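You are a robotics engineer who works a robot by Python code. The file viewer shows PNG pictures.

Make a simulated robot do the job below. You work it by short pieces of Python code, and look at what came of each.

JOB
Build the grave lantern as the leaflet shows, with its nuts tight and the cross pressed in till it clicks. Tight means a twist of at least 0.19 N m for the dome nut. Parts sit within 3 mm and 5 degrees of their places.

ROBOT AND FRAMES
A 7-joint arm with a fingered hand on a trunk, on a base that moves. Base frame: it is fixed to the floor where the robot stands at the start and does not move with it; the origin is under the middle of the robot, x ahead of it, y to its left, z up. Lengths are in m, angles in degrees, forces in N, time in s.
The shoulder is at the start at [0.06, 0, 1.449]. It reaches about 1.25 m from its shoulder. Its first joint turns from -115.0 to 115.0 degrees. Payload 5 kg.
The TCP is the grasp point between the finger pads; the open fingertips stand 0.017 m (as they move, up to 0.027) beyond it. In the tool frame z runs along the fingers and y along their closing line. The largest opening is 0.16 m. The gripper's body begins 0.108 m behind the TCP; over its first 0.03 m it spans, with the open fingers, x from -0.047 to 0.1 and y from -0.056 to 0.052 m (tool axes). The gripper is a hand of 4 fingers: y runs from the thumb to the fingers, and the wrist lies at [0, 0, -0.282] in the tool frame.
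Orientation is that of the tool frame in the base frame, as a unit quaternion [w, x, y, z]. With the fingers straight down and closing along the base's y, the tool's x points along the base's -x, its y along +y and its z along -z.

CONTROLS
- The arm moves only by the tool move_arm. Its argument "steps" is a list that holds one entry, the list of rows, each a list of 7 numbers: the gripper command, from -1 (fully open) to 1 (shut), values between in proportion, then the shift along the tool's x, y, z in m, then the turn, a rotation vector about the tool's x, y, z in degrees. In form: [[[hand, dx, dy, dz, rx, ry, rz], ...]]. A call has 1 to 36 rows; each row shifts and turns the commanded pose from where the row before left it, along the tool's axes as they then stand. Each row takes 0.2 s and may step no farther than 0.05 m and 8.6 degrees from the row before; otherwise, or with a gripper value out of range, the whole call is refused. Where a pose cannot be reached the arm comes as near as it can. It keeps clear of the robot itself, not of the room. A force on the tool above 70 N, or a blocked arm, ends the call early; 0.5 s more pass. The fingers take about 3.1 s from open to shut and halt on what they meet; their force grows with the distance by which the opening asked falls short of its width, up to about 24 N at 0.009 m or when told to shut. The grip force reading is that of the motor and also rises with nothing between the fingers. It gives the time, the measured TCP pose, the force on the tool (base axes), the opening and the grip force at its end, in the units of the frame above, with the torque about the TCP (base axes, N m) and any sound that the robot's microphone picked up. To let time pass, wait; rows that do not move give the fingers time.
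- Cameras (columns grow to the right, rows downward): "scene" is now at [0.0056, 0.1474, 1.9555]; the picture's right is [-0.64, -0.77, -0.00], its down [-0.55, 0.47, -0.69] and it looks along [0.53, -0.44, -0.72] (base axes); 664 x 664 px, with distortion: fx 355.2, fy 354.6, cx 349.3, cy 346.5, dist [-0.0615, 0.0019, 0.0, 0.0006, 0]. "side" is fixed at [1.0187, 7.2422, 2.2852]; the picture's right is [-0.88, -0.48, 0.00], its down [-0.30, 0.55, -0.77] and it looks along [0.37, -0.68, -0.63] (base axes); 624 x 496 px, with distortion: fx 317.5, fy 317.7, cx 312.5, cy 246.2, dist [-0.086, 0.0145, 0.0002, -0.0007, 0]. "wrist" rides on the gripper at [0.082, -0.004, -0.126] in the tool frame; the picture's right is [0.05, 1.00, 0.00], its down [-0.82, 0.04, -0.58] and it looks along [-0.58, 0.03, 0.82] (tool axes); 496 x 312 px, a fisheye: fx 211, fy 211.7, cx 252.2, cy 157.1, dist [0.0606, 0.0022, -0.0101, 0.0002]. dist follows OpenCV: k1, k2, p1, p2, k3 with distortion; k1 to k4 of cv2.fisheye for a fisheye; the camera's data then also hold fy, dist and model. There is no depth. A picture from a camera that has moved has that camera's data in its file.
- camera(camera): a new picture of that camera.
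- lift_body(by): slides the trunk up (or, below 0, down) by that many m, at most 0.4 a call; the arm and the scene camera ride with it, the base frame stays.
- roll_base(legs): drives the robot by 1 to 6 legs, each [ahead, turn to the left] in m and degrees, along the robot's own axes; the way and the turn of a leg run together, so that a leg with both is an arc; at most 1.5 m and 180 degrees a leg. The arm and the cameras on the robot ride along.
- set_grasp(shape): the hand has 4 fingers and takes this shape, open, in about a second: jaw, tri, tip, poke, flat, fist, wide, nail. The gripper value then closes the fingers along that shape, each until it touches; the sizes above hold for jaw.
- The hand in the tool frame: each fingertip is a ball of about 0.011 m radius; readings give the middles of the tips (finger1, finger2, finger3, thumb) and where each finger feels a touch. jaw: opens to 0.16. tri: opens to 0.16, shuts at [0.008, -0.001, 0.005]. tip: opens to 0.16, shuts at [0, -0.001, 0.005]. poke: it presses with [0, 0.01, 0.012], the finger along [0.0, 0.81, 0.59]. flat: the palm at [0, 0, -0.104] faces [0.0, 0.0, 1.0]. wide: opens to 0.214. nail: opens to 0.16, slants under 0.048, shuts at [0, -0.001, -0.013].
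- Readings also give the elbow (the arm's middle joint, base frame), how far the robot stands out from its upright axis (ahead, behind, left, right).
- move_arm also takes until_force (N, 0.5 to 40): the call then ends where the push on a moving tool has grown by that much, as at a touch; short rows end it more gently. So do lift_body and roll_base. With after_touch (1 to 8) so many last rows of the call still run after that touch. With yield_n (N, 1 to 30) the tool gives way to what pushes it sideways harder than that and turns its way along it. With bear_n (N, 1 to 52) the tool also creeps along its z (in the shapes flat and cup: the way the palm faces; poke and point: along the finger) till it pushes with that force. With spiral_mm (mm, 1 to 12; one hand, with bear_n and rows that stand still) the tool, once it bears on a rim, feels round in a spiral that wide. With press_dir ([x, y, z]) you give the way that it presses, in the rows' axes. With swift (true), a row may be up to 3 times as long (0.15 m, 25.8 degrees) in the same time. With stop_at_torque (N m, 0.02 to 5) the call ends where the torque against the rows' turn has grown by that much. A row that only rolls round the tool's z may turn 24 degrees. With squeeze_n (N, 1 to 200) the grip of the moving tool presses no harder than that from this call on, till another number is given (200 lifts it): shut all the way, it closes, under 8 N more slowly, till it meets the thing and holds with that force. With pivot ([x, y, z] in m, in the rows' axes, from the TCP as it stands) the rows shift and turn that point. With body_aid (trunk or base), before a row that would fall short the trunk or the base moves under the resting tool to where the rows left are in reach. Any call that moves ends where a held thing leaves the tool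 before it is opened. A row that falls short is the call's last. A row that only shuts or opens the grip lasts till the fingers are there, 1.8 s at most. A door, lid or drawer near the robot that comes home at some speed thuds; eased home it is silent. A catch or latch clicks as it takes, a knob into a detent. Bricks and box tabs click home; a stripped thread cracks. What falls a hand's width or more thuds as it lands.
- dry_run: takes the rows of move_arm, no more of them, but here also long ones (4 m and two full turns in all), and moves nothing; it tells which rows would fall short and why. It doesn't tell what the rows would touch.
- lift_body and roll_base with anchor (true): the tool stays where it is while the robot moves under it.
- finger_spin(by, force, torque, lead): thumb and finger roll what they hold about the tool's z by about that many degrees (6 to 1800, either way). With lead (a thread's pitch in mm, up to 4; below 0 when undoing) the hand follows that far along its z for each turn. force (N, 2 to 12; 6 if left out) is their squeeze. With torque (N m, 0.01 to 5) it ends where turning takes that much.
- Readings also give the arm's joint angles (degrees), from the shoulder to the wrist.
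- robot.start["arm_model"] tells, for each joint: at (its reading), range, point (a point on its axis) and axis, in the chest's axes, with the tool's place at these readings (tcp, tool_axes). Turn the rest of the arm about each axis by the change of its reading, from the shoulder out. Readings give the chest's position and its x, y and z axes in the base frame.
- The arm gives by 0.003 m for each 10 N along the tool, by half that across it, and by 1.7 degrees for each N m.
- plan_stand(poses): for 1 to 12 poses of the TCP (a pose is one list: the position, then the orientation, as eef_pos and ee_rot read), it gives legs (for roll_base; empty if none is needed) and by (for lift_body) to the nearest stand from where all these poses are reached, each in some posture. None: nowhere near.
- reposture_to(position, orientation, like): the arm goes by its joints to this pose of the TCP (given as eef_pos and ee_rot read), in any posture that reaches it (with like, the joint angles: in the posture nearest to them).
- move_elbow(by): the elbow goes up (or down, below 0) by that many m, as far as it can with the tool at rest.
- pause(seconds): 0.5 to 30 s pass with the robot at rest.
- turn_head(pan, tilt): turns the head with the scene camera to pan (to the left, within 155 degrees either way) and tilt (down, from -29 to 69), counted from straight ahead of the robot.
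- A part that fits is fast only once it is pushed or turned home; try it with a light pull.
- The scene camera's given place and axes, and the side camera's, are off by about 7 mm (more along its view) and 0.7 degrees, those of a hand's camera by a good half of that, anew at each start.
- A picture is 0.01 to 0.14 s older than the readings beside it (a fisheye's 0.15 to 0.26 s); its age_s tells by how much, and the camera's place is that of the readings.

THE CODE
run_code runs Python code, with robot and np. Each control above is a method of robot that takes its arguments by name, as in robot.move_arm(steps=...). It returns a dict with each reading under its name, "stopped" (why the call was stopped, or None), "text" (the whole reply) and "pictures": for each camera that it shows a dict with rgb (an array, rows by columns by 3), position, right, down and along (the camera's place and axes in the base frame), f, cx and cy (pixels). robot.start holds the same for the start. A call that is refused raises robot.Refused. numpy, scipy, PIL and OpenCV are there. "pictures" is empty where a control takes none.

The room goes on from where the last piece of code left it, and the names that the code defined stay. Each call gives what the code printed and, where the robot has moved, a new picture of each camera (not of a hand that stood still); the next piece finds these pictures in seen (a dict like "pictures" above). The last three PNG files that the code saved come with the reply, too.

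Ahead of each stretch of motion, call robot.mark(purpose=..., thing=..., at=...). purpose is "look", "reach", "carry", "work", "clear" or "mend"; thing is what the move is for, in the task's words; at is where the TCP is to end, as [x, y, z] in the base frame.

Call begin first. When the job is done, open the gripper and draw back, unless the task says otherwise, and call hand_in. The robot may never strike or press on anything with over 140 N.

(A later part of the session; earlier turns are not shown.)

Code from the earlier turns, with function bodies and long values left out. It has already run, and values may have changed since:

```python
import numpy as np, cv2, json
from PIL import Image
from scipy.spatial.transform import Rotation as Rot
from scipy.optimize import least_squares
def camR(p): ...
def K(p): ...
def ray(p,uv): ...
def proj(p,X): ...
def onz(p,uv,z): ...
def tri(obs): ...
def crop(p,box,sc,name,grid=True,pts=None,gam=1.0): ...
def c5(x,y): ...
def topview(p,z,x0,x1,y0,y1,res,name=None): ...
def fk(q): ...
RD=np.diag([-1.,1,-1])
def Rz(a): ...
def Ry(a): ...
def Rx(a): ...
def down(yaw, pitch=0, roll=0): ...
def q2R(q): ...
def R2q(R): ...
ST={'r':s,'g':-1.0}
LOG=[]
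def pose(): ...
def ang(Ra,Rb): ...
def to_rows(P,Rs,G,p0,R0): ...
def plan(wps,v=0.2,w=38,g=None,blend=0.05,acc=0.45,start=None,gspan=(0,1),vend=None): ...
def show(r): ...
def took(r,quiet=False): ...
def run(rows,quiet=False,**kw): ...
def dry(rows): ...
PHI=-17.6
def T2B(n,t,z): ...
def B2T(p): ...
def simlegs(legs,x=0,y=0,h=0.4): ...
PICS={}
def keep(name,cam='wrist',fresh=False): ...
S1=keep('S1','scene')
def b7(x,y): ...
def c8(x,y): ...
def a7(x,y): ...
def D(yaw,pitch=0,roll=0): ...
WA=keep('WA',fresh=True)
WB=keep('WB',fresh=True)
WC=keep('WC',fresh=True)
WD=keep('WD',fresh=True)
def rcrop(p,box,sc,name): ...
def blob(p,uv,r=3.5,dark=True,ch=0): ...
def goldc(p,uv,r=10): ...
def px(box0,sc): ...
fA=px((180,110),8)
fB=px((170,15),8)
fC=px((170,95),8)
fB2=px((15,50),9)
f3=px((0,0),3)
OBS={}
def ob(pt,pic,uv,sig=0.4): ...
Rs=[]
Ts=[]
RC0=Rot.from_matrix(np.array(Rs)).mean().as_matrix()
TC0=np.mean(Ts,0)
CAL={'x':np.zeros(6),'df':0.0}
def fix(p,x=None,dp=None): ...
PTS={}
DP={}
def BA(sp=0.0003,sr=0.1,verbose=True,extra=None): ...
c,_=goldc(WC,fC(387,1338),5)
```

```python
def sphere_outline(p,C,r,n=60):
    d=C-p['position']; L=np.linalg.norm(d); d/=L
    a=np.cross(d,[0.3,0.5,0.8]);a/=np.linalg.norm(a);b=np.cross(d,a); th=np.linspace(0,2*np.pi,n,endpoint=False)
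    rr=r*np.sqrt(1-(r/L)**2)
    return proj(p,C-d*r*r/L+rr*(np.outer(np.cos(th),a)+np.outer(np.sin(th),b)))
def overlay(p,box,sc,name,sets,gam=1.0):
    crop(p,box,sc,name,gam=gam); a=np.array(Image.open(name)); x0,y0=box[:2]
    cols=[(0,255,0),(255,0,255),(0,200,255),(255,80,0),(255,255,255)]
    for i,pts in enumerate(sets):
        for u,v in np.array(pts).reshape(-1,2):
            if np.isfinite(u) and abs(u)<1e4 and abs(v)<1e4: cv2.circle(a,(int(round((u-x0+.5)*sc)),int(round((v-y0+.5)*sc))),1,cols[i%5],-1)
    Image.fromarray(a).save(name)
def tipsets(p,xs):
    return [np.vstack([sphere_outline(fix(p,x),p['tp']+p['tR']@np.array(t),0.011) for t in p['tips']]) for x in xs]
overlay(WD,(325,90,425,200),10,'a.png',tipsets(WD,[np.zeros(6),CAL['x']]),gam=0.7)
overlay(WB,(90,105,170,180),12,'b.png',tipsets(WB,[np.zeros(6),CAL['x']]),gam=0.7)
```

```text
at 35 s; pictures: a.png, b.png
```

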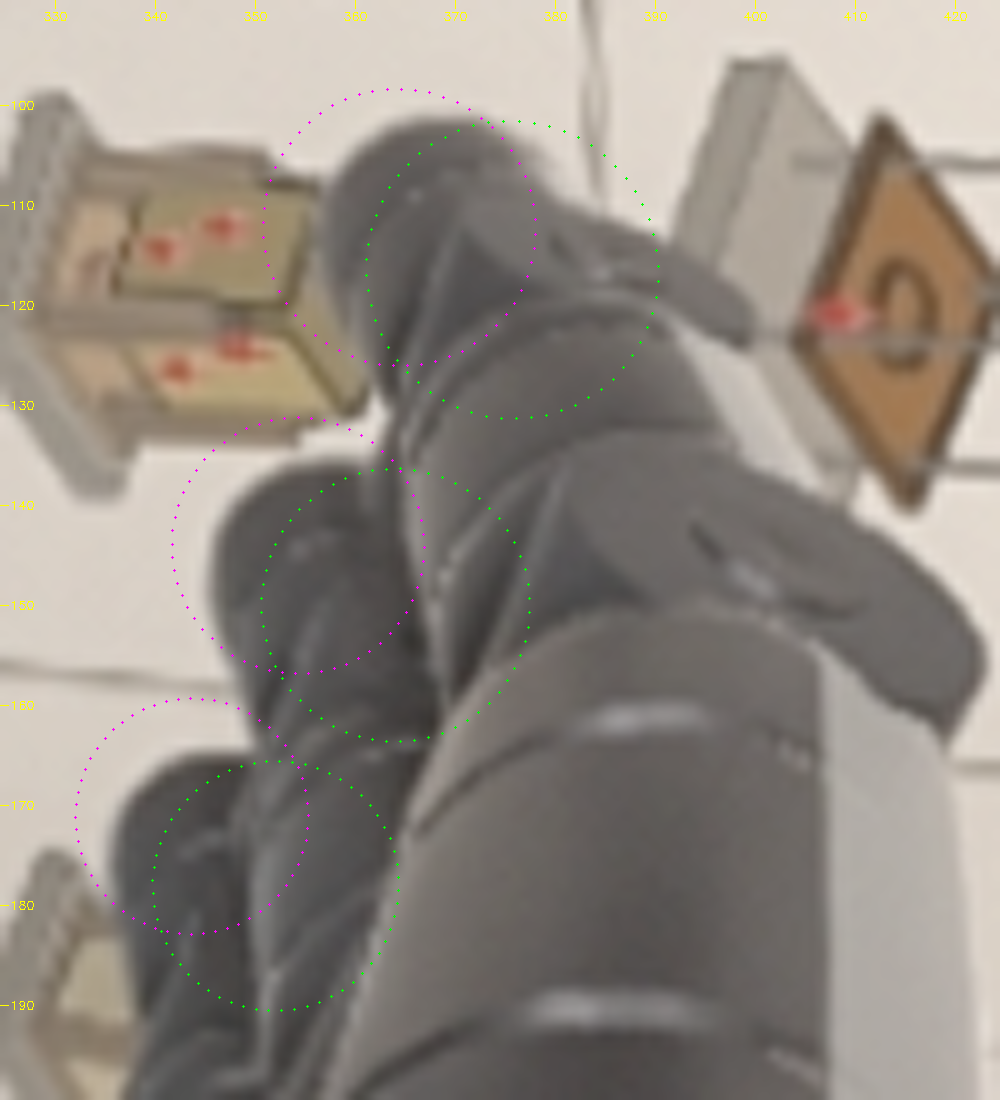

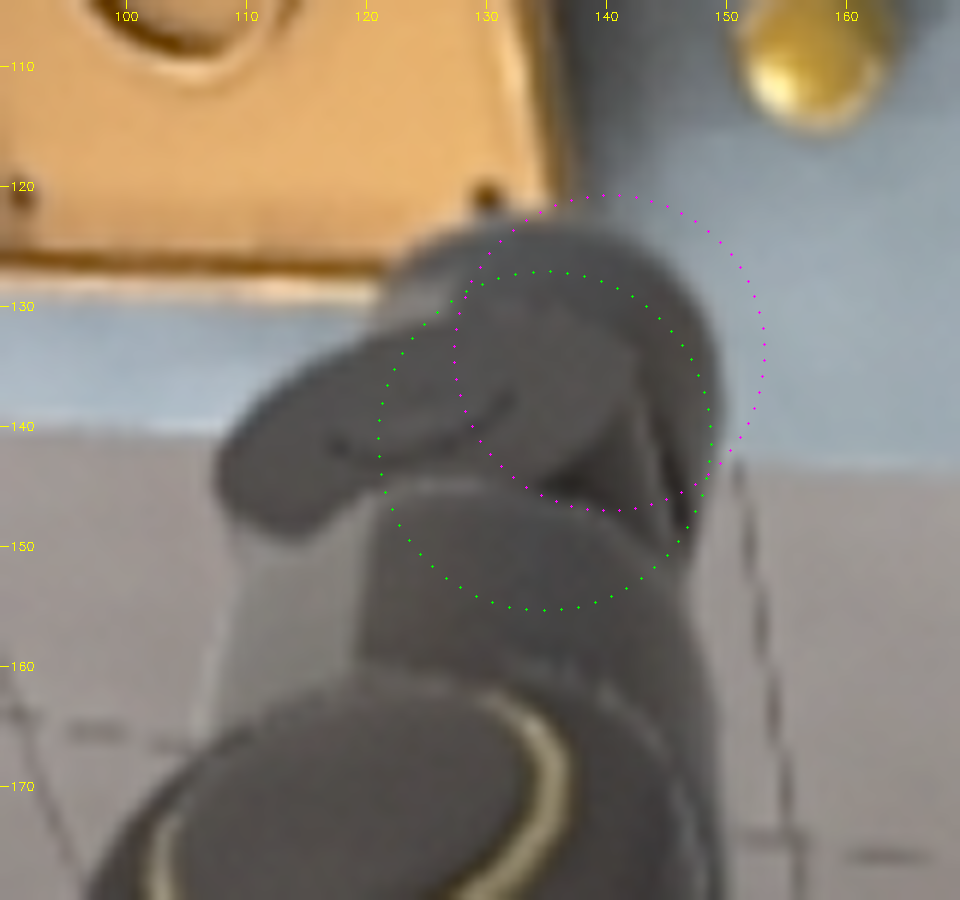

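```python
def fkpose(r):
    p,R,_=fk(r['joint angles']); C=np.array(r['chest axes']).T
    u,_,vt=np.linalg.svd(C); C=u@vt
    return np.array(r['chest position'])+C@p, C@R
for r,n in zip([LOG[1]]+LOG[2:],['W1','WA','WB','WC','WD']):
    p,R=fkpose(r); P=PICS[n]
    print(n,r['chest position'],r['chest axes'][0],r['robot x, y, heading'])
    print('  read-fk',((P['tp_read']-p)*1e3).round(2),np.degrees(Rot.from_matrix(P['tR_read']@R.T).as_rotvec()).round(2),' cam-fk',((P['tp']-p)*1e3).round(2),np.degrees(Rot.from_matrix(P['tR']@R.T).as_rotvec()).round(2))
print(seen['scene']['position'],seen['scene']['along'],S1['position'],S1['along'])
```

```text
W1 [0.0934, -0.1773, 1.2702] [0.9359, -0.3523, 0.0] [0.0932, -0.1811, -20.6]
  read-fk [ 0.41 -0.69 -1.55] [ 0.09 -0.04 -0.13]  cam-fk [-1.53 -0.12 -0.83] [0.01 0.08 0.06]
WA [0.0927, -0.1782, 1.2696] [0.9359, -0.3523, 0.0001] [0.0932, -0.1811, -20.6]
  read-fk [1.28 0.23 0.91] [-0.08 -0.08  0.05]  cam-fk [ 0.91  0.68 -0.54] [-0.09 -0.14 -0.  ]
WB [0.093, -0.1783, 1.2686] [0.9359, -0.3523, -0.0003] [0.0932, -0.1811, -20.6]
  read-fk [ 0.46 -0.5   0.18] [-0.06 -0.11 -0.03]  cam-fk [-0.27  0.06  0.89] [-0.04 -0.15  0.06]
WC [0.0922, -0.1776, 1.2689] [0.9359, -0.3523, 0.0] [0.0931, -0.1811, -20.6]
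  read-fk [-0.09  0.09 -0.25] [ 0.02 -0.02  0.1 ]  cam-fk [ 1.   -0.26  0.19] [ 0.   -0.09  0.22]
WD [0.0922, -0.1778, 1.2692] [0.9359, -0.3524, -0.0001] [0.0932, -0.1811, -20.6]
  read-fk [ 1.76 -0.56  0.36] [ 0.06 -0.13  0.11]  cam-fk [0.86 0.92 0.77] [ 0.1  -0.09 -0.04]
[ 0.1508 -0.041   1.7751] [ 0.337  -0.6016 -0.7243] [ 0.1503 -0.0416  1.7762] [ 0.3373 -0.6013 -0.7244]
at 35 s; pictures: none, as the robot has not moved
```

```python
from scipy.ndimage import map_coordinates
CH={'p':np.mean([r['chest position'] for r in LOG[2:]],0),'R':Rz(np.degrees(np.arctan2(-0.3523,0.9359)))}
print(CH['p'])
def fused(r,cam=None):
    p,R,_=fk(r['joint angles']); cp=CH['p'].copy()
    if abs(r['chest position'][2]-cp[2])>0.002: cp[2]=r['chest position'][2]
    P=[np.array(r['eef_pos']),cp+CH['R']@p+np.array([0.0006,0,0])]; Rr=[q2R(r['ee_rot']),CH['R']@R]
    w=[1,1.0 if np.linalg.norm(P[0]-P[1])<0.0025 else 0.0]
    if cam is not None:
        R3=camR(cam)@RC0.T; P.append(cam['position']-R3@TC0); Rr.append(R3); w.append(1)
    return np.average(P,0,weights=w), Rot.from_matrix(np.array(Rr)).mean(weights=w).as_matrix()
for r,n in zip(LOG[2:],['WA','WB','WC','WD']):
    PICS[n]['tp'],PICS[n]['tR']=fused(r,PICS[n])
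def edge_ray(p,c,a0,a1,r0,r1,n=12,ch=None):
    im=p['rgb'].astype(float).mean(2) if ch is None else p['rgb'][:,:,ch].astype(float); out=[]
    for a in np.radians(np.linspace(a0,a1,n)):
        rr=np.arange(r0,r1,0.1); v=map_coordinates(im,[c[1]+rr*np.sin(a),c[0]+rr*np.cos(a)],order=3)
        g=np.abs(np.gradient(v)); i=g.argmax(); lo,hi=max(i-12,0),min(i+13,len(rr)); r=(rr[lo:hi]*g[lo:hi]**2).sum()/(g[lo:hi]**2).sum()
        out.append((c[0]+r*np.cos(a),c[1]+r*np.sin(a)))
    return np.array(out)
TIPE=[(np.array([0.030,0.090,0.0058]),'f',edge_ray(WD,(369.5,114),225,290,9,17)),
      (np.array([0.030,0.090,0.0058]),'f',edge_ray(WB,(369.5,114),165,215,9,17)),
      (np.array([0.0,0.090,0.0058]),'f',edge_ray(WD,(358,147),170,265,8,16)),
      (np.array([-0.030,0.090,0.0058]),'f',edge_ray(WD,(347,176),170,265,8,15)),
      (np.array([0.0,-0.0919,0.0041]),'t',edge_ray(WA,(135,137),290,365,10,18)),
      (np.array([0.0,-0.0919,0.0041]),'t',edge_ray(WD,(135,137),225,300,10,18))]
I0=dict(WD); I0['tp']=np.zeros(3); I0['tR']=np.eye(3)
def tipres(x,rf,rt):
    q=fix(I0,x); o=[]
    for C,k,E in TIPE:
        d=ray(q,E); v=C-q['position']; dist=np.linalg.norm(np.cross(d,v),axis=1)
        o.append(dist-(rf if k=='f' else rt))
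    return np.concatenate(o)
so=least_squares(lambda v:np.r_[tipres(np.r_[v[:3],CAL['x'][3:]],v[3],v[4])*1e3],[0,0,0,.011,.011],x_scale=.001); print(so.x*1e3,so.fun.std())
so=least_squares(lambda v:np.r_[tipres(np.r_[v[:3],0,0,0],v[3],v[4])*1e3],[0,0,0,.011,.011],x_scale=.001); print(so.x*1e3,so.fun.std())
overlay(WD,(325,90,425,200),10,'a.png',[np.vstack([e[2] for e in TIPE])],gam=0.7)
```

```text
[ 0.0925 -0.178   1.2691]
[-0.4827  2.4567 -6.3061 10.1358 11.7694] 0.4808982321810396
[ 0.7849  3.3158 -5.3665  9.7157 12.8323] 0.5389140450337381
at 35 s; pictures: a.png
```

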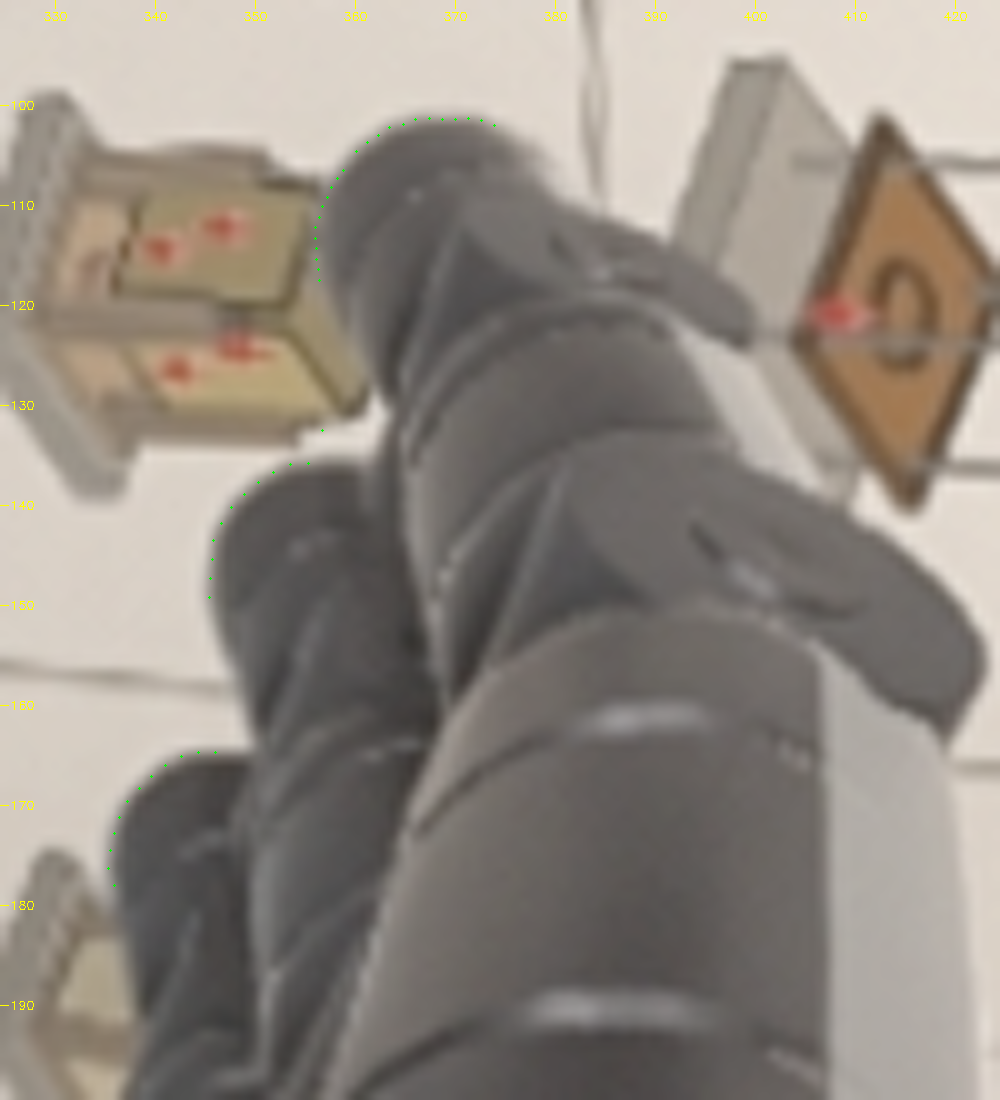

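```python
TIPE[2]=(TIPE[2][0],'f',TIPE[2][2][:-1])
def tipres2(x,rf,rt):
    q=fix(I0,x); o=[]
    for C,k,E in TIPE:
        d=ray(q,E); v=C-q['position']; dist=np.linalg.norm(np.cross(d,v),axis=1); o.append(dist-(rf if k=='f' else rt))
    return o
print([ (a*1e3).round(1) for a in tipres2(np.r_[-.0005,.0025,-.0063,CAL['x'][3:]],.010,.012)])
CAL['f']=1.0
def fix(p,x=None,dp=None):
    x=CAL['x'] if x is None else x
    tR,tp=p['tR'],p['tp']
    if dp is not None: tR=Rot.from_rotvec(dp[3:]).as_matrix()@tR; tp=tp+dp[:3]
    R=tR@Rot.from_rotvec(x[3:6]).as_matrix()@RC0
    q=dict(p); q['position']=tp+tR@(TC0+x[:3]); q['right'],q['down'],q['along']=R.T
    if len(x)>6: q['f']=211.0*(1+x[6]); q['fy']=211.7*(1+x[6]); q['cx']=252.2+x[7]*211; q['cy']=157.1+x[8]*211
    return q
def BA(sp=0.0004,sr=0.06,sf=0.005,sc=0.004,verbose=True,extra=None,tipsig=0.0008):
    names=[k for k in OBS if len(OBS[k])>=2]; pics=sorted({n for k in names for n in OBS[k]})
    X0=[tri([(fix(PICS[n]),OBS[k][n][0]) for n in OBS[k]])[0] for k in names]
    by={n:[(i,)+OBS[k][n] for i,k in enumerate(names) if n in OBS[k]] for n in pics}
    by={n:(np.array([a[0] for a in v]),np.array([a[1] for a in v]),np.array([a[2] for a in v])) for n,v in by.items()}
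    def un(v): return v[:9],v[9:9+6*len(pics)].reshape(-1,6),v[9+6*len(pics):].reshape(-1,3)
    def res(v):
        x,dp,X=un(v); o=[x[:3]/0.005,x[3:6]/np.radians(0.5),[x[6]/sf],x[7:9]/sc,(dp[:,:3]/sp).ravel(),(dp[:,3:]/np.radians(sr)).ravel(),np.concatenate(tipres2(x,.010,.012))/tipsig]
        if extra: o.append(extra(dict(zip(names,X))))
        for j,n in enumerate(pics):
            idx,uv,sg=by[n]; o.append(((proj(fix(PICS[n],x,dp[j]),X[idx])-uv)/sg[:,None]).ravel())
        return np.concatenate(o)
    v0=np.r_[np.r_[CAL['x'],0,0,0][:9],np.zeros(6*len(pics)),np.ravel(X0)]
    so=least_squares(res,v0,x_scale=0.001,loss='soft_l1',f_scale=2.0)
    x,dp,X=un(so.x); CAL['x']=x.copy(); sd=np.sqrt(np.diag(np.linalg.inv(so.jac.T@so.jac))); sx,_,sX=un(sd)
    print('cost %.1f'%so.cost,'n',len(so.fun)-len(v0),'cal mm',(x[:3]*1e3).round(2),'+-',(sx[:3]*1e3).round(2),'deg',np.degrees(x[3:6]).round(2),'+-',np.degrees(sx[3:6]).round(2),'f,c',x[6:],sx[6:])
    for j,n in enumerate(pics):
        DP[n]=dp[j]
        if verbose: print(n,(dp[j,:3]*1e3).round(2),np.degrees(dp[j,3:]).round(2))
    for i,k in enumerate(names):
        PTS[k]=X[i].copy()
        if verbose is True or (verbose and any(k.startswith(a) for a in verbose)): print(k,B2T(X[i]),(sX[i]*1e3).round(1),{n:tuple((proj(fix(PICS[n],x,DP[n]),X[i])[0]-OBS[k][n][0]).round(1).tolist()) for n in OBS[k]})
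BA(sf=1e-5,sc=1e-5,verbose=['rod','b'])
BA(sf=0.01,sc=0.005)
```

```text
[array([-0. , -0. , -0.1,  0.1, -0.1, -0. , -0.1, -0.2, -0.2,  0. ,  0.2,  0.1]), array([ 0.1, -0. ,  0. ,  0. ,  0.1,  0.2, -0. , -0. , -0.1, -0.1, -0.2, -0.2]), array([ 0.3,  0.1,  0.1,  0.3,  0.3,  0.3,  0.1,  0.1,  0.1,  0.1, -0.2]), array([ 0.2,  0.4,  0.3,  0.2,  0.2,  0.2,  0.1,  0. ,  0.1,  0.1,  0. , -0.2]), array([-0.5, -0.3, -0.4, -0.4, -0.3, -0.3, -0.2, -0.2, -0. , -0.1, -0.2, -0.3]), array([-3. ,  0.9,  0.5,  0.3,  0.3, -0. , -0.1, -0.2, -0.3, -0.2, -0.4, -0.3])]
cost 40.8 n 111 cal mm [-0.18  3.02 -6.53] +- [0.38 0.45 0.33] deg [ 0.22  0.42 -0.3 ] +- [0.1  0.12 0.08] f,c [-0. -0.  0.] [0. 0. 0.]
WA [-0.01 -0.31 -0.14] [-0.02 -0.01 -0.03]
WB [ 0.09  0.2  -0.28] [-0.03  0.01 -0.24]
WC [0.58 0.39 0.14] [ 0.03 -0.04  0.1 ]
WD [-0.76 -0.28  0.28] [-0.03  0.05  0.02]
rodBL [ 0.6899 -0.114   0.9788] [0.5 0.6 0.8] {'WA': (-0.1, 0.3), 'WB': (0.2, -0.1), 'WC': (-0.3, -0.2)}
rodBR [ 0.6911 -0.2139  0.9797] [0.5 0.5 0.8] {'WA': (0.1, -0.1), 'WB': (-0.1, 0.1), 'WC': (0.3, 0.1)}
rodFR [ 0.5909 -0.2144  0.9791] [0.6 0.7 0.9] {'WA': (-0.0, -0.5), 'WB': (-0.6, 0.1), 'WC': (0.2, 0.9)}
rodFL [ 0.59   -0.1142  0.9792] [0.8 0.6 1.1] {'WB': (-0.1, -0.3), 'WC': (-0.5, 0.2)}
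bBL [0.6549 0.155  0.8223] [0.6 0.6 1.3] {'WB': (-0.0, -0.1), 'WD': (-0.1, 0.0)}
bBR [0.6554 0.0531 0.8194] [0.5 0.7 1.3] {'WB': (0.3, -0.4), 'WC': (-0.1, -1.1), 'WD': (-0.0, 0.5), 'WA': (-0.1, 0.3)}
bFR [0.5554 0.0514 0.823 ] [0.8 0.9 2.4] {'WC': (0.1, -0.0), 'WB': (0.1, 0.4)}
cost 36.1 n 111 cal mm [-1.2   2.68 -4.93] +- [0.53 0.46 0.78] deg [ 0.39  0.31 -0.21] +- [0.24 0.24 0.16] f,c [-0.0098 -0.0054  0.001 ] [0.004  0.0046 0.0043]
WA [ 0.18 -0.43 -0.18] [-0.04 -0.02 -0.02]
WB [-0.14  0.35 -0.19] [-0.02  0.05 -0.14]
WC [0.35 0.35 0.1 ] [ 0.04 -0.03  0.1 ]
WD [-0.4  -0.27  0.28] [-0.03  0.03  0.  ]
rodBL [ 0.6898 -0.114   0.9795] [0.5 0.6 0.9] {'WA': (0.0, 0.2), 'WB': (0.1, -0.3), 'WC': (-0.4, -0.0)}
rodBR [ 0.691  -0.2138  0.9803] [0.5 0.5 0.8] {'WA': (0.2, 0.1), 'WB': (0.1, -0.1), 'WC': (0.2, -0.1)}
rodFR [ 0.5909 -0.2146  0.9797] [0.6 0.7 0.9] {'WA': (-0.0, -0.5), 'WB': (-0.5, 0.1), 'WC': (0.2, 0.8)}
rodFL [ 0.5898 -0.1143  0.9796] [0.8 0.7 1.1] {'WB': (-0.1, -0.4), 'WC': (-0.6, 0.3)}
stBL [ 0.7257 -0.0785  0.8253] [0.9 0.9 2.1] {'WA': (-0.1, -0.5), 'WB': (-0.3, 0.3), 'WC': (0.2, 0.2)}
stBR [ 0.7274 -0.2476  0.8276] [1.  1.  2.1] {'WA': (-1.3, -0.5), 'WB': (-0.4, 0.9), 'WC': (0.2, 0.0)}
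stFR [ 0.556  -0.2503  0.8238] [1.2 1.1 2.1] {'WA': (-0.1, -0.5), 'WB': (-0.6, 0.4), 'WC': (0.4, 0.3)}
stFL [ 0.5559 -0.0794  0.8266] [1.4 1.  2.9] {'WB': (0.0, 0.1), 'WC': (0.1, -0.0)}
bBL [0.6553 0.1553 0.8241] [0.6 0.6 1.6] {'WB': (-0.0, -0.1), 'WD': (-0.0, 0.0)}
bBR [0.6555 0.0533 0.8207] [0.5 0.6 1.4] {'WB': (0.3, -0.4), 'WC': (-0.1, -0.8), 'WD': (-0.1, 0.5), 'WA': (-0.2, 0.2)}
bFR [0.5553 0.0521 0.8235] [0.8 0.9 2.4] {'WC': (0.1, -0.0), 'WB': (0.1, 0.3)}
tBL [0.654  0.3262 0.8267] [0.7 1.4 3. ] {'WB': (0.0, 0.1), 'WD': (0.1, -0.0)}
tBR [0.6549 0.2253 0.8258] [0.6 0.7 2.1] {'WB': (-0.0, -0.1), 'WD': (-0.0, 0.0)}
tFL [0.5529 0.3259 0.826 ] [0.9 1.7 3. ] {'WB': (0.0, 0.0), 'WD': (0.0, -0.0)}
tFR [0.5539 0.2245 0.8255] [0.8 0.9 2.1] {'WB': (-0.0, -0.2), 'WD': (-0.1, 0.0)}
dome [ 0.6499 -0.3817  0.8623] [0.5 0.7 1.4] {'WA': (-0.0, -0.1), 'WB': (-0.2, 0.3), 'WC': (0.7, -0.0)}
nutA [ 0.6331 -0.0158  0.8089] [0.6 0.7 1.6] {'WA': (-0.4, -0.2), 'WB': (-0.1, 0.2), 'WC': (-0.1, 0.0)}
nutB [ 0.5782 -0.0057  0.8088] [0.8 0.8 2.1] {'WB': (-0.0, -0.0), 'WC': (-0.0, 0.0)}
leafBR [ 0.8114 -0.0692  0.7949] [1.7 3.4 5.7] {'WC': (-0.2, -0.0), 'WD': (0.3, 0.0)}
nutD [ 0.5773 -0.6709  0.7982] [ 6.9 11.1  8.8] {'WB': (0.1, 0.3), 'WC': (1.0, -0.6)}
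at 35 s; pictures: none, as the robot has not moved
```

```python
EST={}
def pose():
    if EST.get('r') is not ST['r']:
        r=ST['r']; cam=r['pictures'].get('wrist') if r.get('pictures') else None
        p,R=fused(r,cam)
        if EST.get('pred') is not None and not r['stopped']:
            pp,Rp=EST['pred']
            if np.linalg.norm(pp-p)<0.002 and ang(Rp,R)<0.5:
                k=EST.get('k',0.4); p=p*(1-k)+pp*k; R=Rot.from_matrix(np.array([R,Rp])).mean(weights=[1-k,k]).as_matrix()
        EST.update(r=r,p=p,R=R,pred=None)
    return EST['p'].copy(),EST['R'].copy()
def integ(rows,p,R):
    for w in rows: p=p+R@np.array(w[1:4]); R=R@Rot.from_rotvec(np.radians(w[4:7])).as_matrix()
    return p,R
def show(r):
    p,R=pose(); e=Rot.from_matrix(Rz(-PHI)@R@RD).as_euler('ZYX',degrees=True)
    print('t',r['time_s'],'ntz',B2T(p),'ypr',(e*[1,-1,1]).round(2),'F',B2T(r['contact_force']).round(1),'M',B2T(r['moment']).round(2),'w',r['width'],'gf',r['gripper_force'],'q',r['joint angles'],'STOP' if r['stopped'] else '',r['stopped'] or '')
    known=('time_s','eef_pos','ee_rot','contact_force','moment','width','gripper_force','shape','fingertips','joint angles','elbow','trunk travel','robot x','stands out','chest','head pan','joints allow')
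    for l in r['text'].split('\n'):
        if l.strip() and not l.startswith(known): print('   |',l)
def run(rows,quiet=False,**kw):
    for i in range(0,len(rows),36):
        p,R=pose(); part=rows[i:i+36]; pred=integ(part,p,R)
        r=robot.move_arm(steps=[part],**kw)
        EST['pred']=None if any(k in kw for k in('bear_n','yield_n','spiral_mm','pivot')) else pred
        EST['k']=0.4 if np.linalg.norm(pred[0]-p)+ang(pred[1],R)*0.003>0.1 else 0.6
        took(r,quiet); ST['g']=part[-1][0]; pose()
        if r['stopped']: break
    return r
def keep(name,cam='wrist',fresh=True):
    p=dict(robot.camera(camera=cam)['pictures'][cam] if fresh else seen[cam])
    p['tp'],p['tR']=pose(); p['tips']=ST['r']['fingertips']; PICS[name]=p; return p
def mark(purpose,thing,p): robot.mark(purpose=purpose,thing=thing,at=[round(float(x),4) for x in p])
pE=T2B(0.6054,0.103,0.885)
mark('reach','base plate',pE)
run(plan([(pE,D(270.3))],v=0.2,w=35))
WE=keep('WE'); crop(WE,(0,0,496,312),3,'a.png')
```

```text
t 37.4 ntz [0.6044 0.1027 0.8848] ypr [-89.84   0.06   0.23] F [-0.2  0.4 -0.7] M [ 0.03 -0.04  0.03] w 0.1599 gf 0.1 q [-28.1, 41.5, 7.5, 130.6, -33.9, 9.5, 64.1]
at 37 s; pictures: scene, wrist, side, a.png
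```

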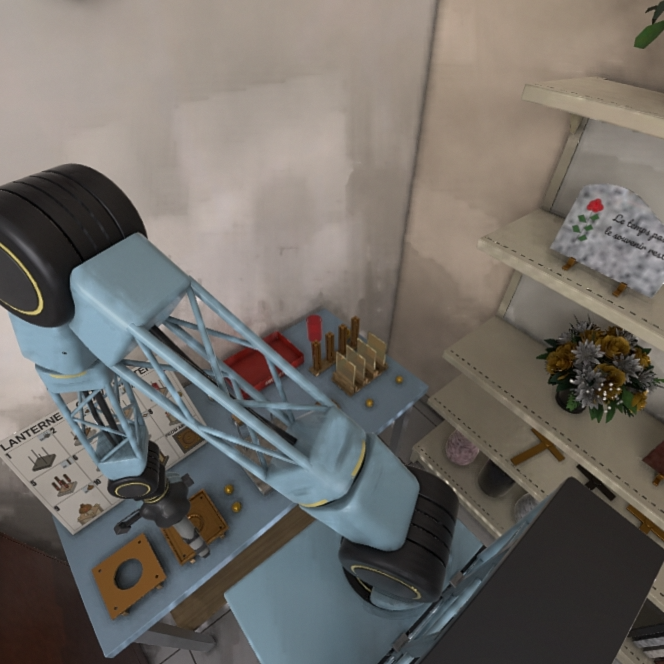

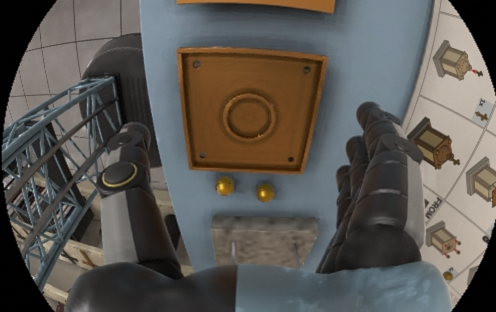

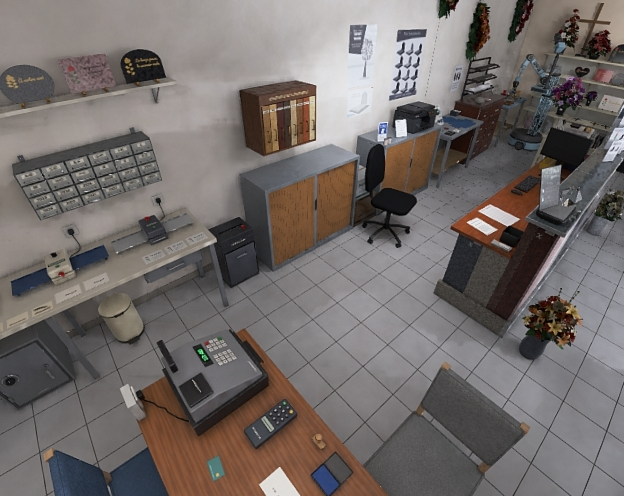

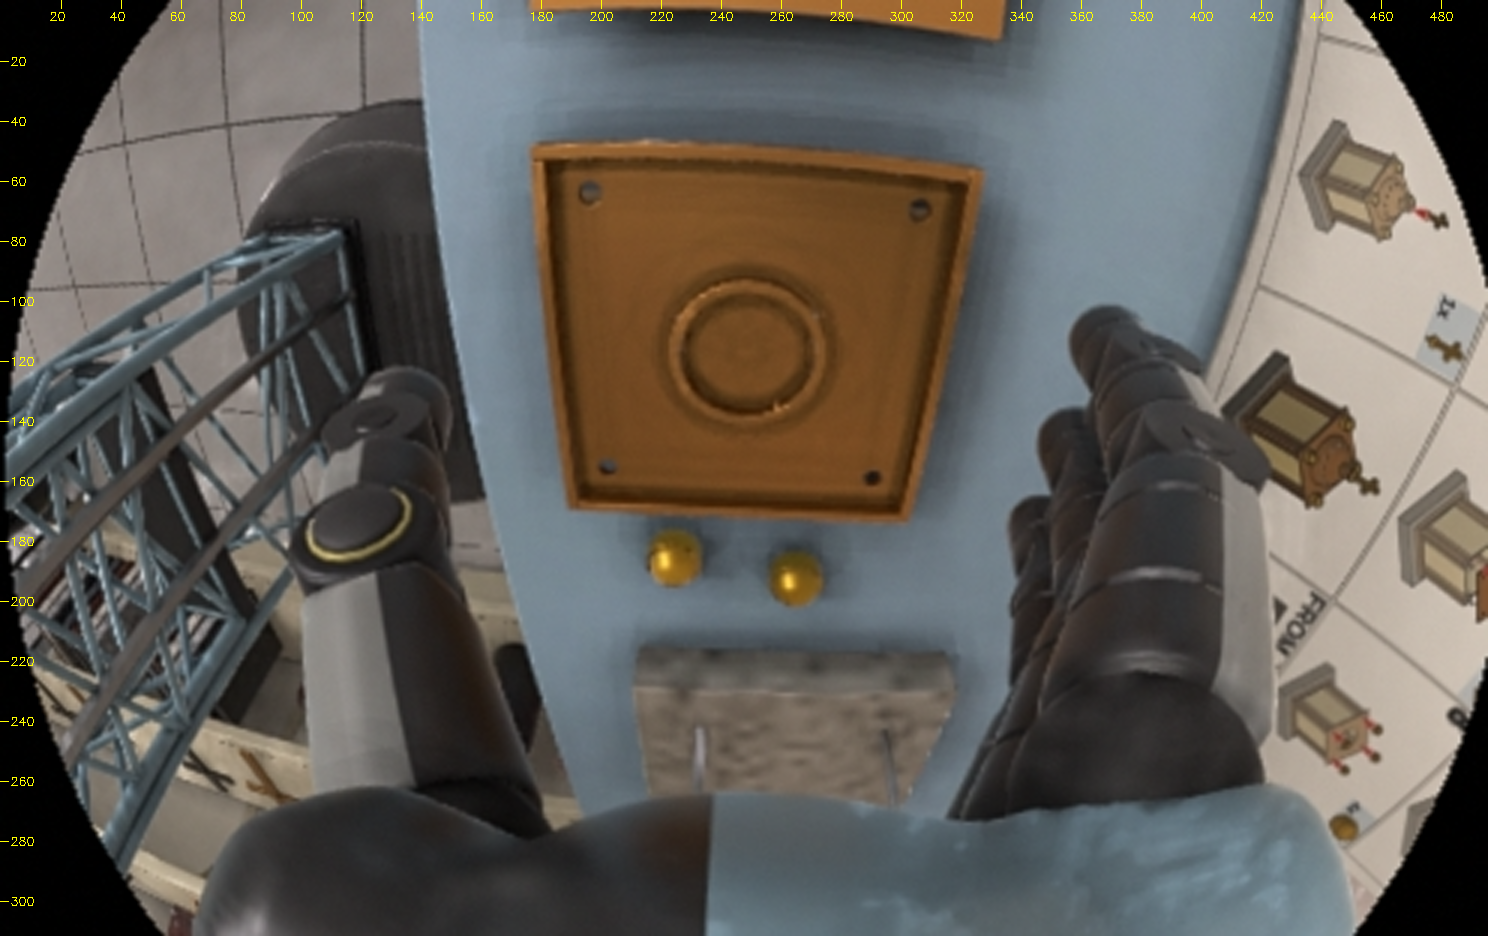

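```python
for k,uv in [('bFL',f3(590,192)),('bBL',f3(920,209)),('bFR',f3(608,466)),('bBR',f3(873,478))]:
    ob(k,'WE',blob(WE,uv,5.0),0.3)
for k,uv in [('nutB',f3(675,558)),('nutA',f3(796,578))]:
    c,r=goldc(WE,uv,r=11); ob(k,'WE',c,0.5); print(c,r)
ob('stFL','WE',f3(633,687),1); ob('stBL','WE',f3(956,691),1)
# rim top outer corners
for k,pic,uv in [('rFL','WE',f3(531,144)),('rBL','WE',f3(984,171)),('rFR','WE',f3(568,508)),('rBR','WE',f3(908,521)),('rBL','WB',fB2(508,176)),('rFL','WB',fB2(641,716)),('rFR','WC',f3(527,131)),('rBR','WC',f3(781,135)),('rBL','WD',f3(556,449)),('rBR','WD',f3(597,696)),('rFL','WD',f3(291,485)),('rBR','WA',fA(713,978)),]:
    ob(k,pic,uv,0.7)
del OBS['rBR']['WA']
BA(sf=0.01,sc=0.005,verbose=['rod','b','r','nut','st'])
crop(WE,(165,35,340,235),7,'a.png',gam=0.8)
crop(WA,(205,195,280,270),14,'b.png',gam=0.8)
```

```text
(224.52344284736486, 185.42539356605064) 10.165855090170101
(264.8567435989903, 192.38270825820413) 9.903272828198718
cost 61.9 n 136 cal mm [-0.39  2.75 -5.46] +- [0.49 0.45 0.67] deg [ 0.37  0.19 -0.32] +- [0.22 0.23 0.15] f,c [-0.0057 -0.0038  0.0007] [0.0035 0.0043 0.0041]
WA [ 0.21 -0.35 -0.19] [-0.03 -0.02 -0.03]
WB [-0.12  0.25 -0.17] [-0.06  0.04 -0.2 ]
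WC [-0.01  0.14  0.09] [ 0.04 -0.    0.12]
WD [-2.07 -2.23  0.52] [-0.06  0.07  0.03]
WE [ 1.27  1.45 -0.18] [ 0.03 -0.02  0.02]
rodBL [ 0.6896 -0.1142  0.9799] [0.5 0.6 0.8] {'WA': (-0.1, 0.1), 'WB': (0.0, -0.1), 'WC': (-0.3, -0.0)}
rodBR [ 0.691  -0.2138  0.9807] [0.5 0.5 0.8] {'WA': (0.0, 0.1), 'WB': (0.1, 0.1), 'WC': (0.2, -0.2)}
rodFR [ 0.5909 -0.2148  0.9801] [0.6 0.7 0.9] {'WA': (-0.1, -0.5), 'WB': (-0.5, 0.2), 'WC': (0.2, 0.7)}
rodFL [ 0.5899 -0.1146  0.9801] [0.8 0.6 1. ] {'WB': (-0.1, -0.3), 'WC': (-0.5, 0.3)}
stBL [ 0.7247 -0.0792  0.827 ] [0.8 0.9 1.6] {'WA': (-0.0, -0.5), 'WB': (-0.3, 0.4), 'WC': (0.1, 0.4), 'WE': (0.6, -0.3)}
stBR [ 0.7268 -0.2474  0.829 ] [1. 1. 2.] {'WA': (-1.2, -0.4), 'WB': (-0.4, 0.9), 'WC': (0.1, 0.0)}
stFR [ 0.5563 -0.2502  0.8254] [1.1 1.  2. ] {'WA': (-0.0, -0.4), 'WB': (-0.5, 0.3), 'WC': (0.4, 0.2)}
stFL [ 0.5564 -0.0801  0.829 ] [1.1 1.  1.8] {'WB': (-0.1, 0.2), 'WC': (0.1, 0.2), 'WE': (-0.0, -0.2)}
bBL [0.6542 0.1523 0.8255] [0.6 0.8 1.3] {'WB': (0.3, 0.1), 'WD': (-0.2, 0.2), 'WE': (0.2, -0.1)}
bBR [0.6549 0.0513 0.8235] [0.5 0.6 1. ] {'WB': (0.2, -0.2), 'WC': (-0.1, -0.2), 'WD': (-0.0, 0.6), 'WA': (-0.2, 0.3), 'WE': (0.1, -0.2)}
bFL [0.5548 0.1515 0.8278] [0.7 0.9 1.5] {'WB': (-0.1, -0.4), 'WE': (-0.2, 0.0)}
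bFR [0.555  0.0507 0.8253] [0.6 0.7 1.2] {'WC': (-0.1, 0.0), 'WB': (0.0, 0.5), 'WE': (0.2, -0.1)}
nutA [ 0.6328 -0.0166  0.8102] [0.5 0.6 1.1] {'WA': (-0.4, -0.3), 'WB': (-0.2, 0.1), 'WC': (-0.0, -0.1), 'WE': (-0.2, 0.1)}
nutB [ 0.578  -0.0068  0.8103] [0.6 0.7 1.3] {'WB': (-0.0, -0.0), 'WC': (-0.1, 0.0), 'WE': (0.0, -0.0)}
nutD [ 0.5787 -0.6618  0.8039] [ 6.5 10.4  8.2] {'WB': (0.1, 0.3), 'WC': (0.9, -0.6)}
rFL [0.5397 0.167  0.8328] [1.1 1.  2.4] {'WE': (-0.1, -0.4), 'WB': (-0.0, -0.9), 'WD': (-0.2, 0.8)}
rBL [0.6695 0.1672 0.8322] [0.9 1.  1.8] {'WE': (0.1, -0.5), 'WB': (0.1, -0.1), 'WD': (-0.0, 0.9)}
rFR [0.5395 0.0355 0.8314] [1.3 1.2 2.3] {'WE': (0.1, -0.0), 'WC': (-0.2, 0.0)}
rBR [0.671  0.0349 0.8284] [0.7 1.2 2.1] {'WE': (-0.2, -0.1), 'WC': (0.0, -0.2), 'WD': (0.3, 0.3)}
at 37 s; pictures: a.png, b.png
```

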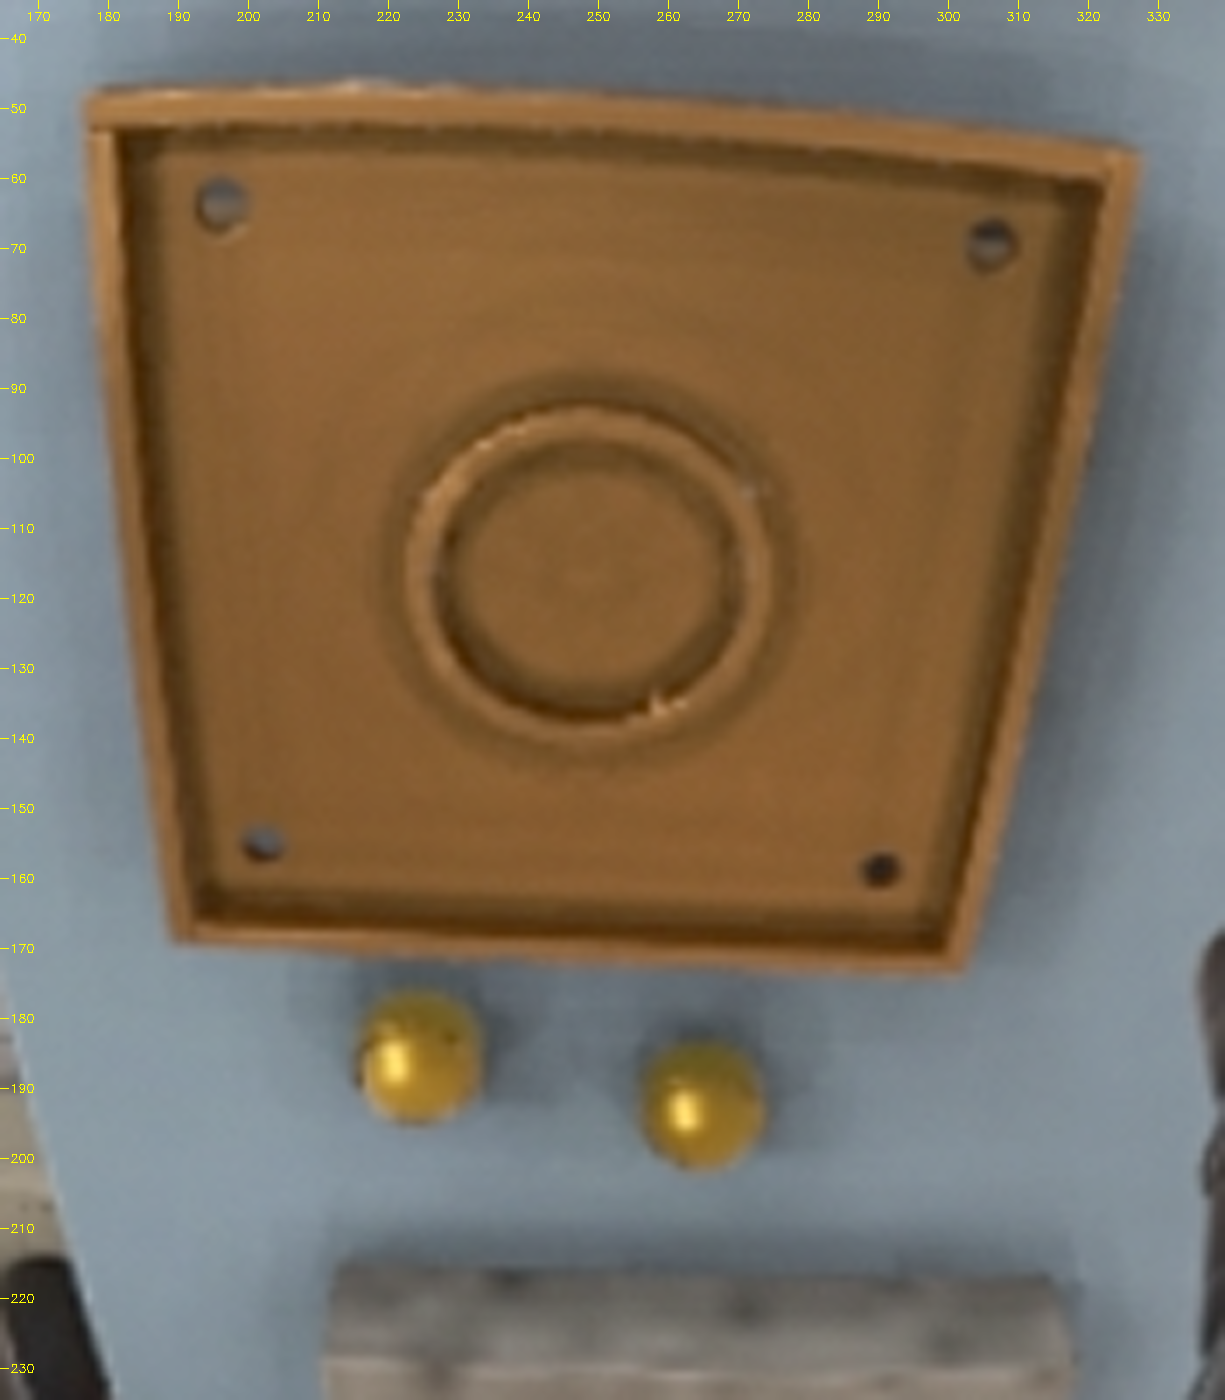

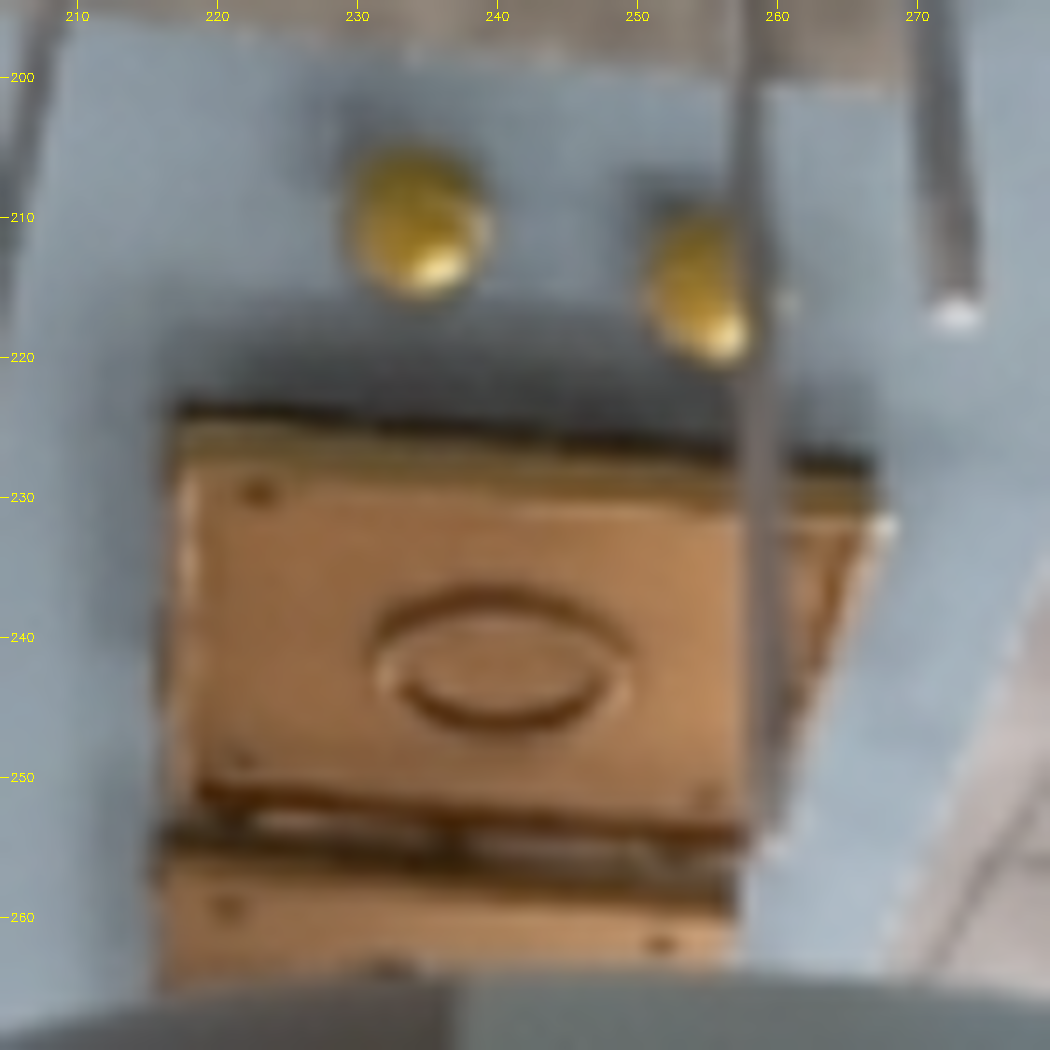

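```python
def holes(p): return np.array([blob(p,OBS[k]['WE'][0],5.0) for k in ('bFL','bBL','bFR','bBR')])
print(holes(WE)); print(holes(ST['r']['pictures']['wrist'])); print(holes(seen['wrist']),seen['wrist']['age_s'])
r=robot.camera(camera='wrist'); print(holes(r['pictures']['wrist']),r['pictures']['wrist']['age_s'],r['text'], r['pictures']['wrist']['position'],WE['position'])
```

```text
[[195.5806  63.4448]
 [306.1876  68.7682]
 [201.8304 155.6552]
 [290.3418 158.8407]]
Traceback (most recent call last):
  File "code24", line 3, in <module>
    print(holes(WE)); print(holes(ST['r']['pictures']['wrist'])); print(holes(seen['wrist']),seen['wrist']['age_s'])
                                  ~~~~~~~~~~~~~~~~~~~^^^^^^^^^
KeyError: 'wrist'
at 37 s; pictures: none, as the robot has not moved
```

```python
print(holes(seen['wrist']),seen['wrist']['age_s'])
r=robot.camera(camera='wrist'); print(holes(r['pictures']['wrist']),r['pictures']['wrist']['age_s'],r['text'], r['pictures']['wrist']['position'],WE['position'])
r=robot.pause(seconds=0.5); show(took(r,True)); r=robot.camera(camera='wrist'); print(holes(r['pictures']['wrist']), r['pictures']['wrist']['position'])
print(LOG[-2]['eef_pos'],LOG[-1]['eef_pos'])
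```

```text
[[195.5998  63.448 ]
 [306.1928  68.7839]
 [201.8368 155.6441]
 [290.3635 158.8413]] 0.225
[[195.6181  63.4818]
 [306.214   68.7615]
 [201.8244 155.6756]
 [290.3477 158.8378]] 0.225 taken [ 0.6256 -0.0052  1.0101] [ 0.6256 -0.0052  1.0101]
t 37.9 ntz [0.6038 0.1028 0.8847] ypr [-89.94   0.07   0.37] F [-0.4  0.6 -0.1] M [0.04 0.02 0.03] w 0.1599 gf 0.1 q [-28.0, 41.5, 7.6, 130.6, -33.9, 9.5, 64.1]  
   | mean force: [0.07, 0.03, -0.01]
[[197.4     62.9261]
 [308.1757  68.9984]
 [203.0511 155.2708]
 [291.6923 158.4062]] [ 0.6259 -0.005   1.0103]
[0.6065, -0.0847, 0.8848] [0.6068, -0.0845, 0.8849]
at 38 s; pictures: scene, wrist, side
```

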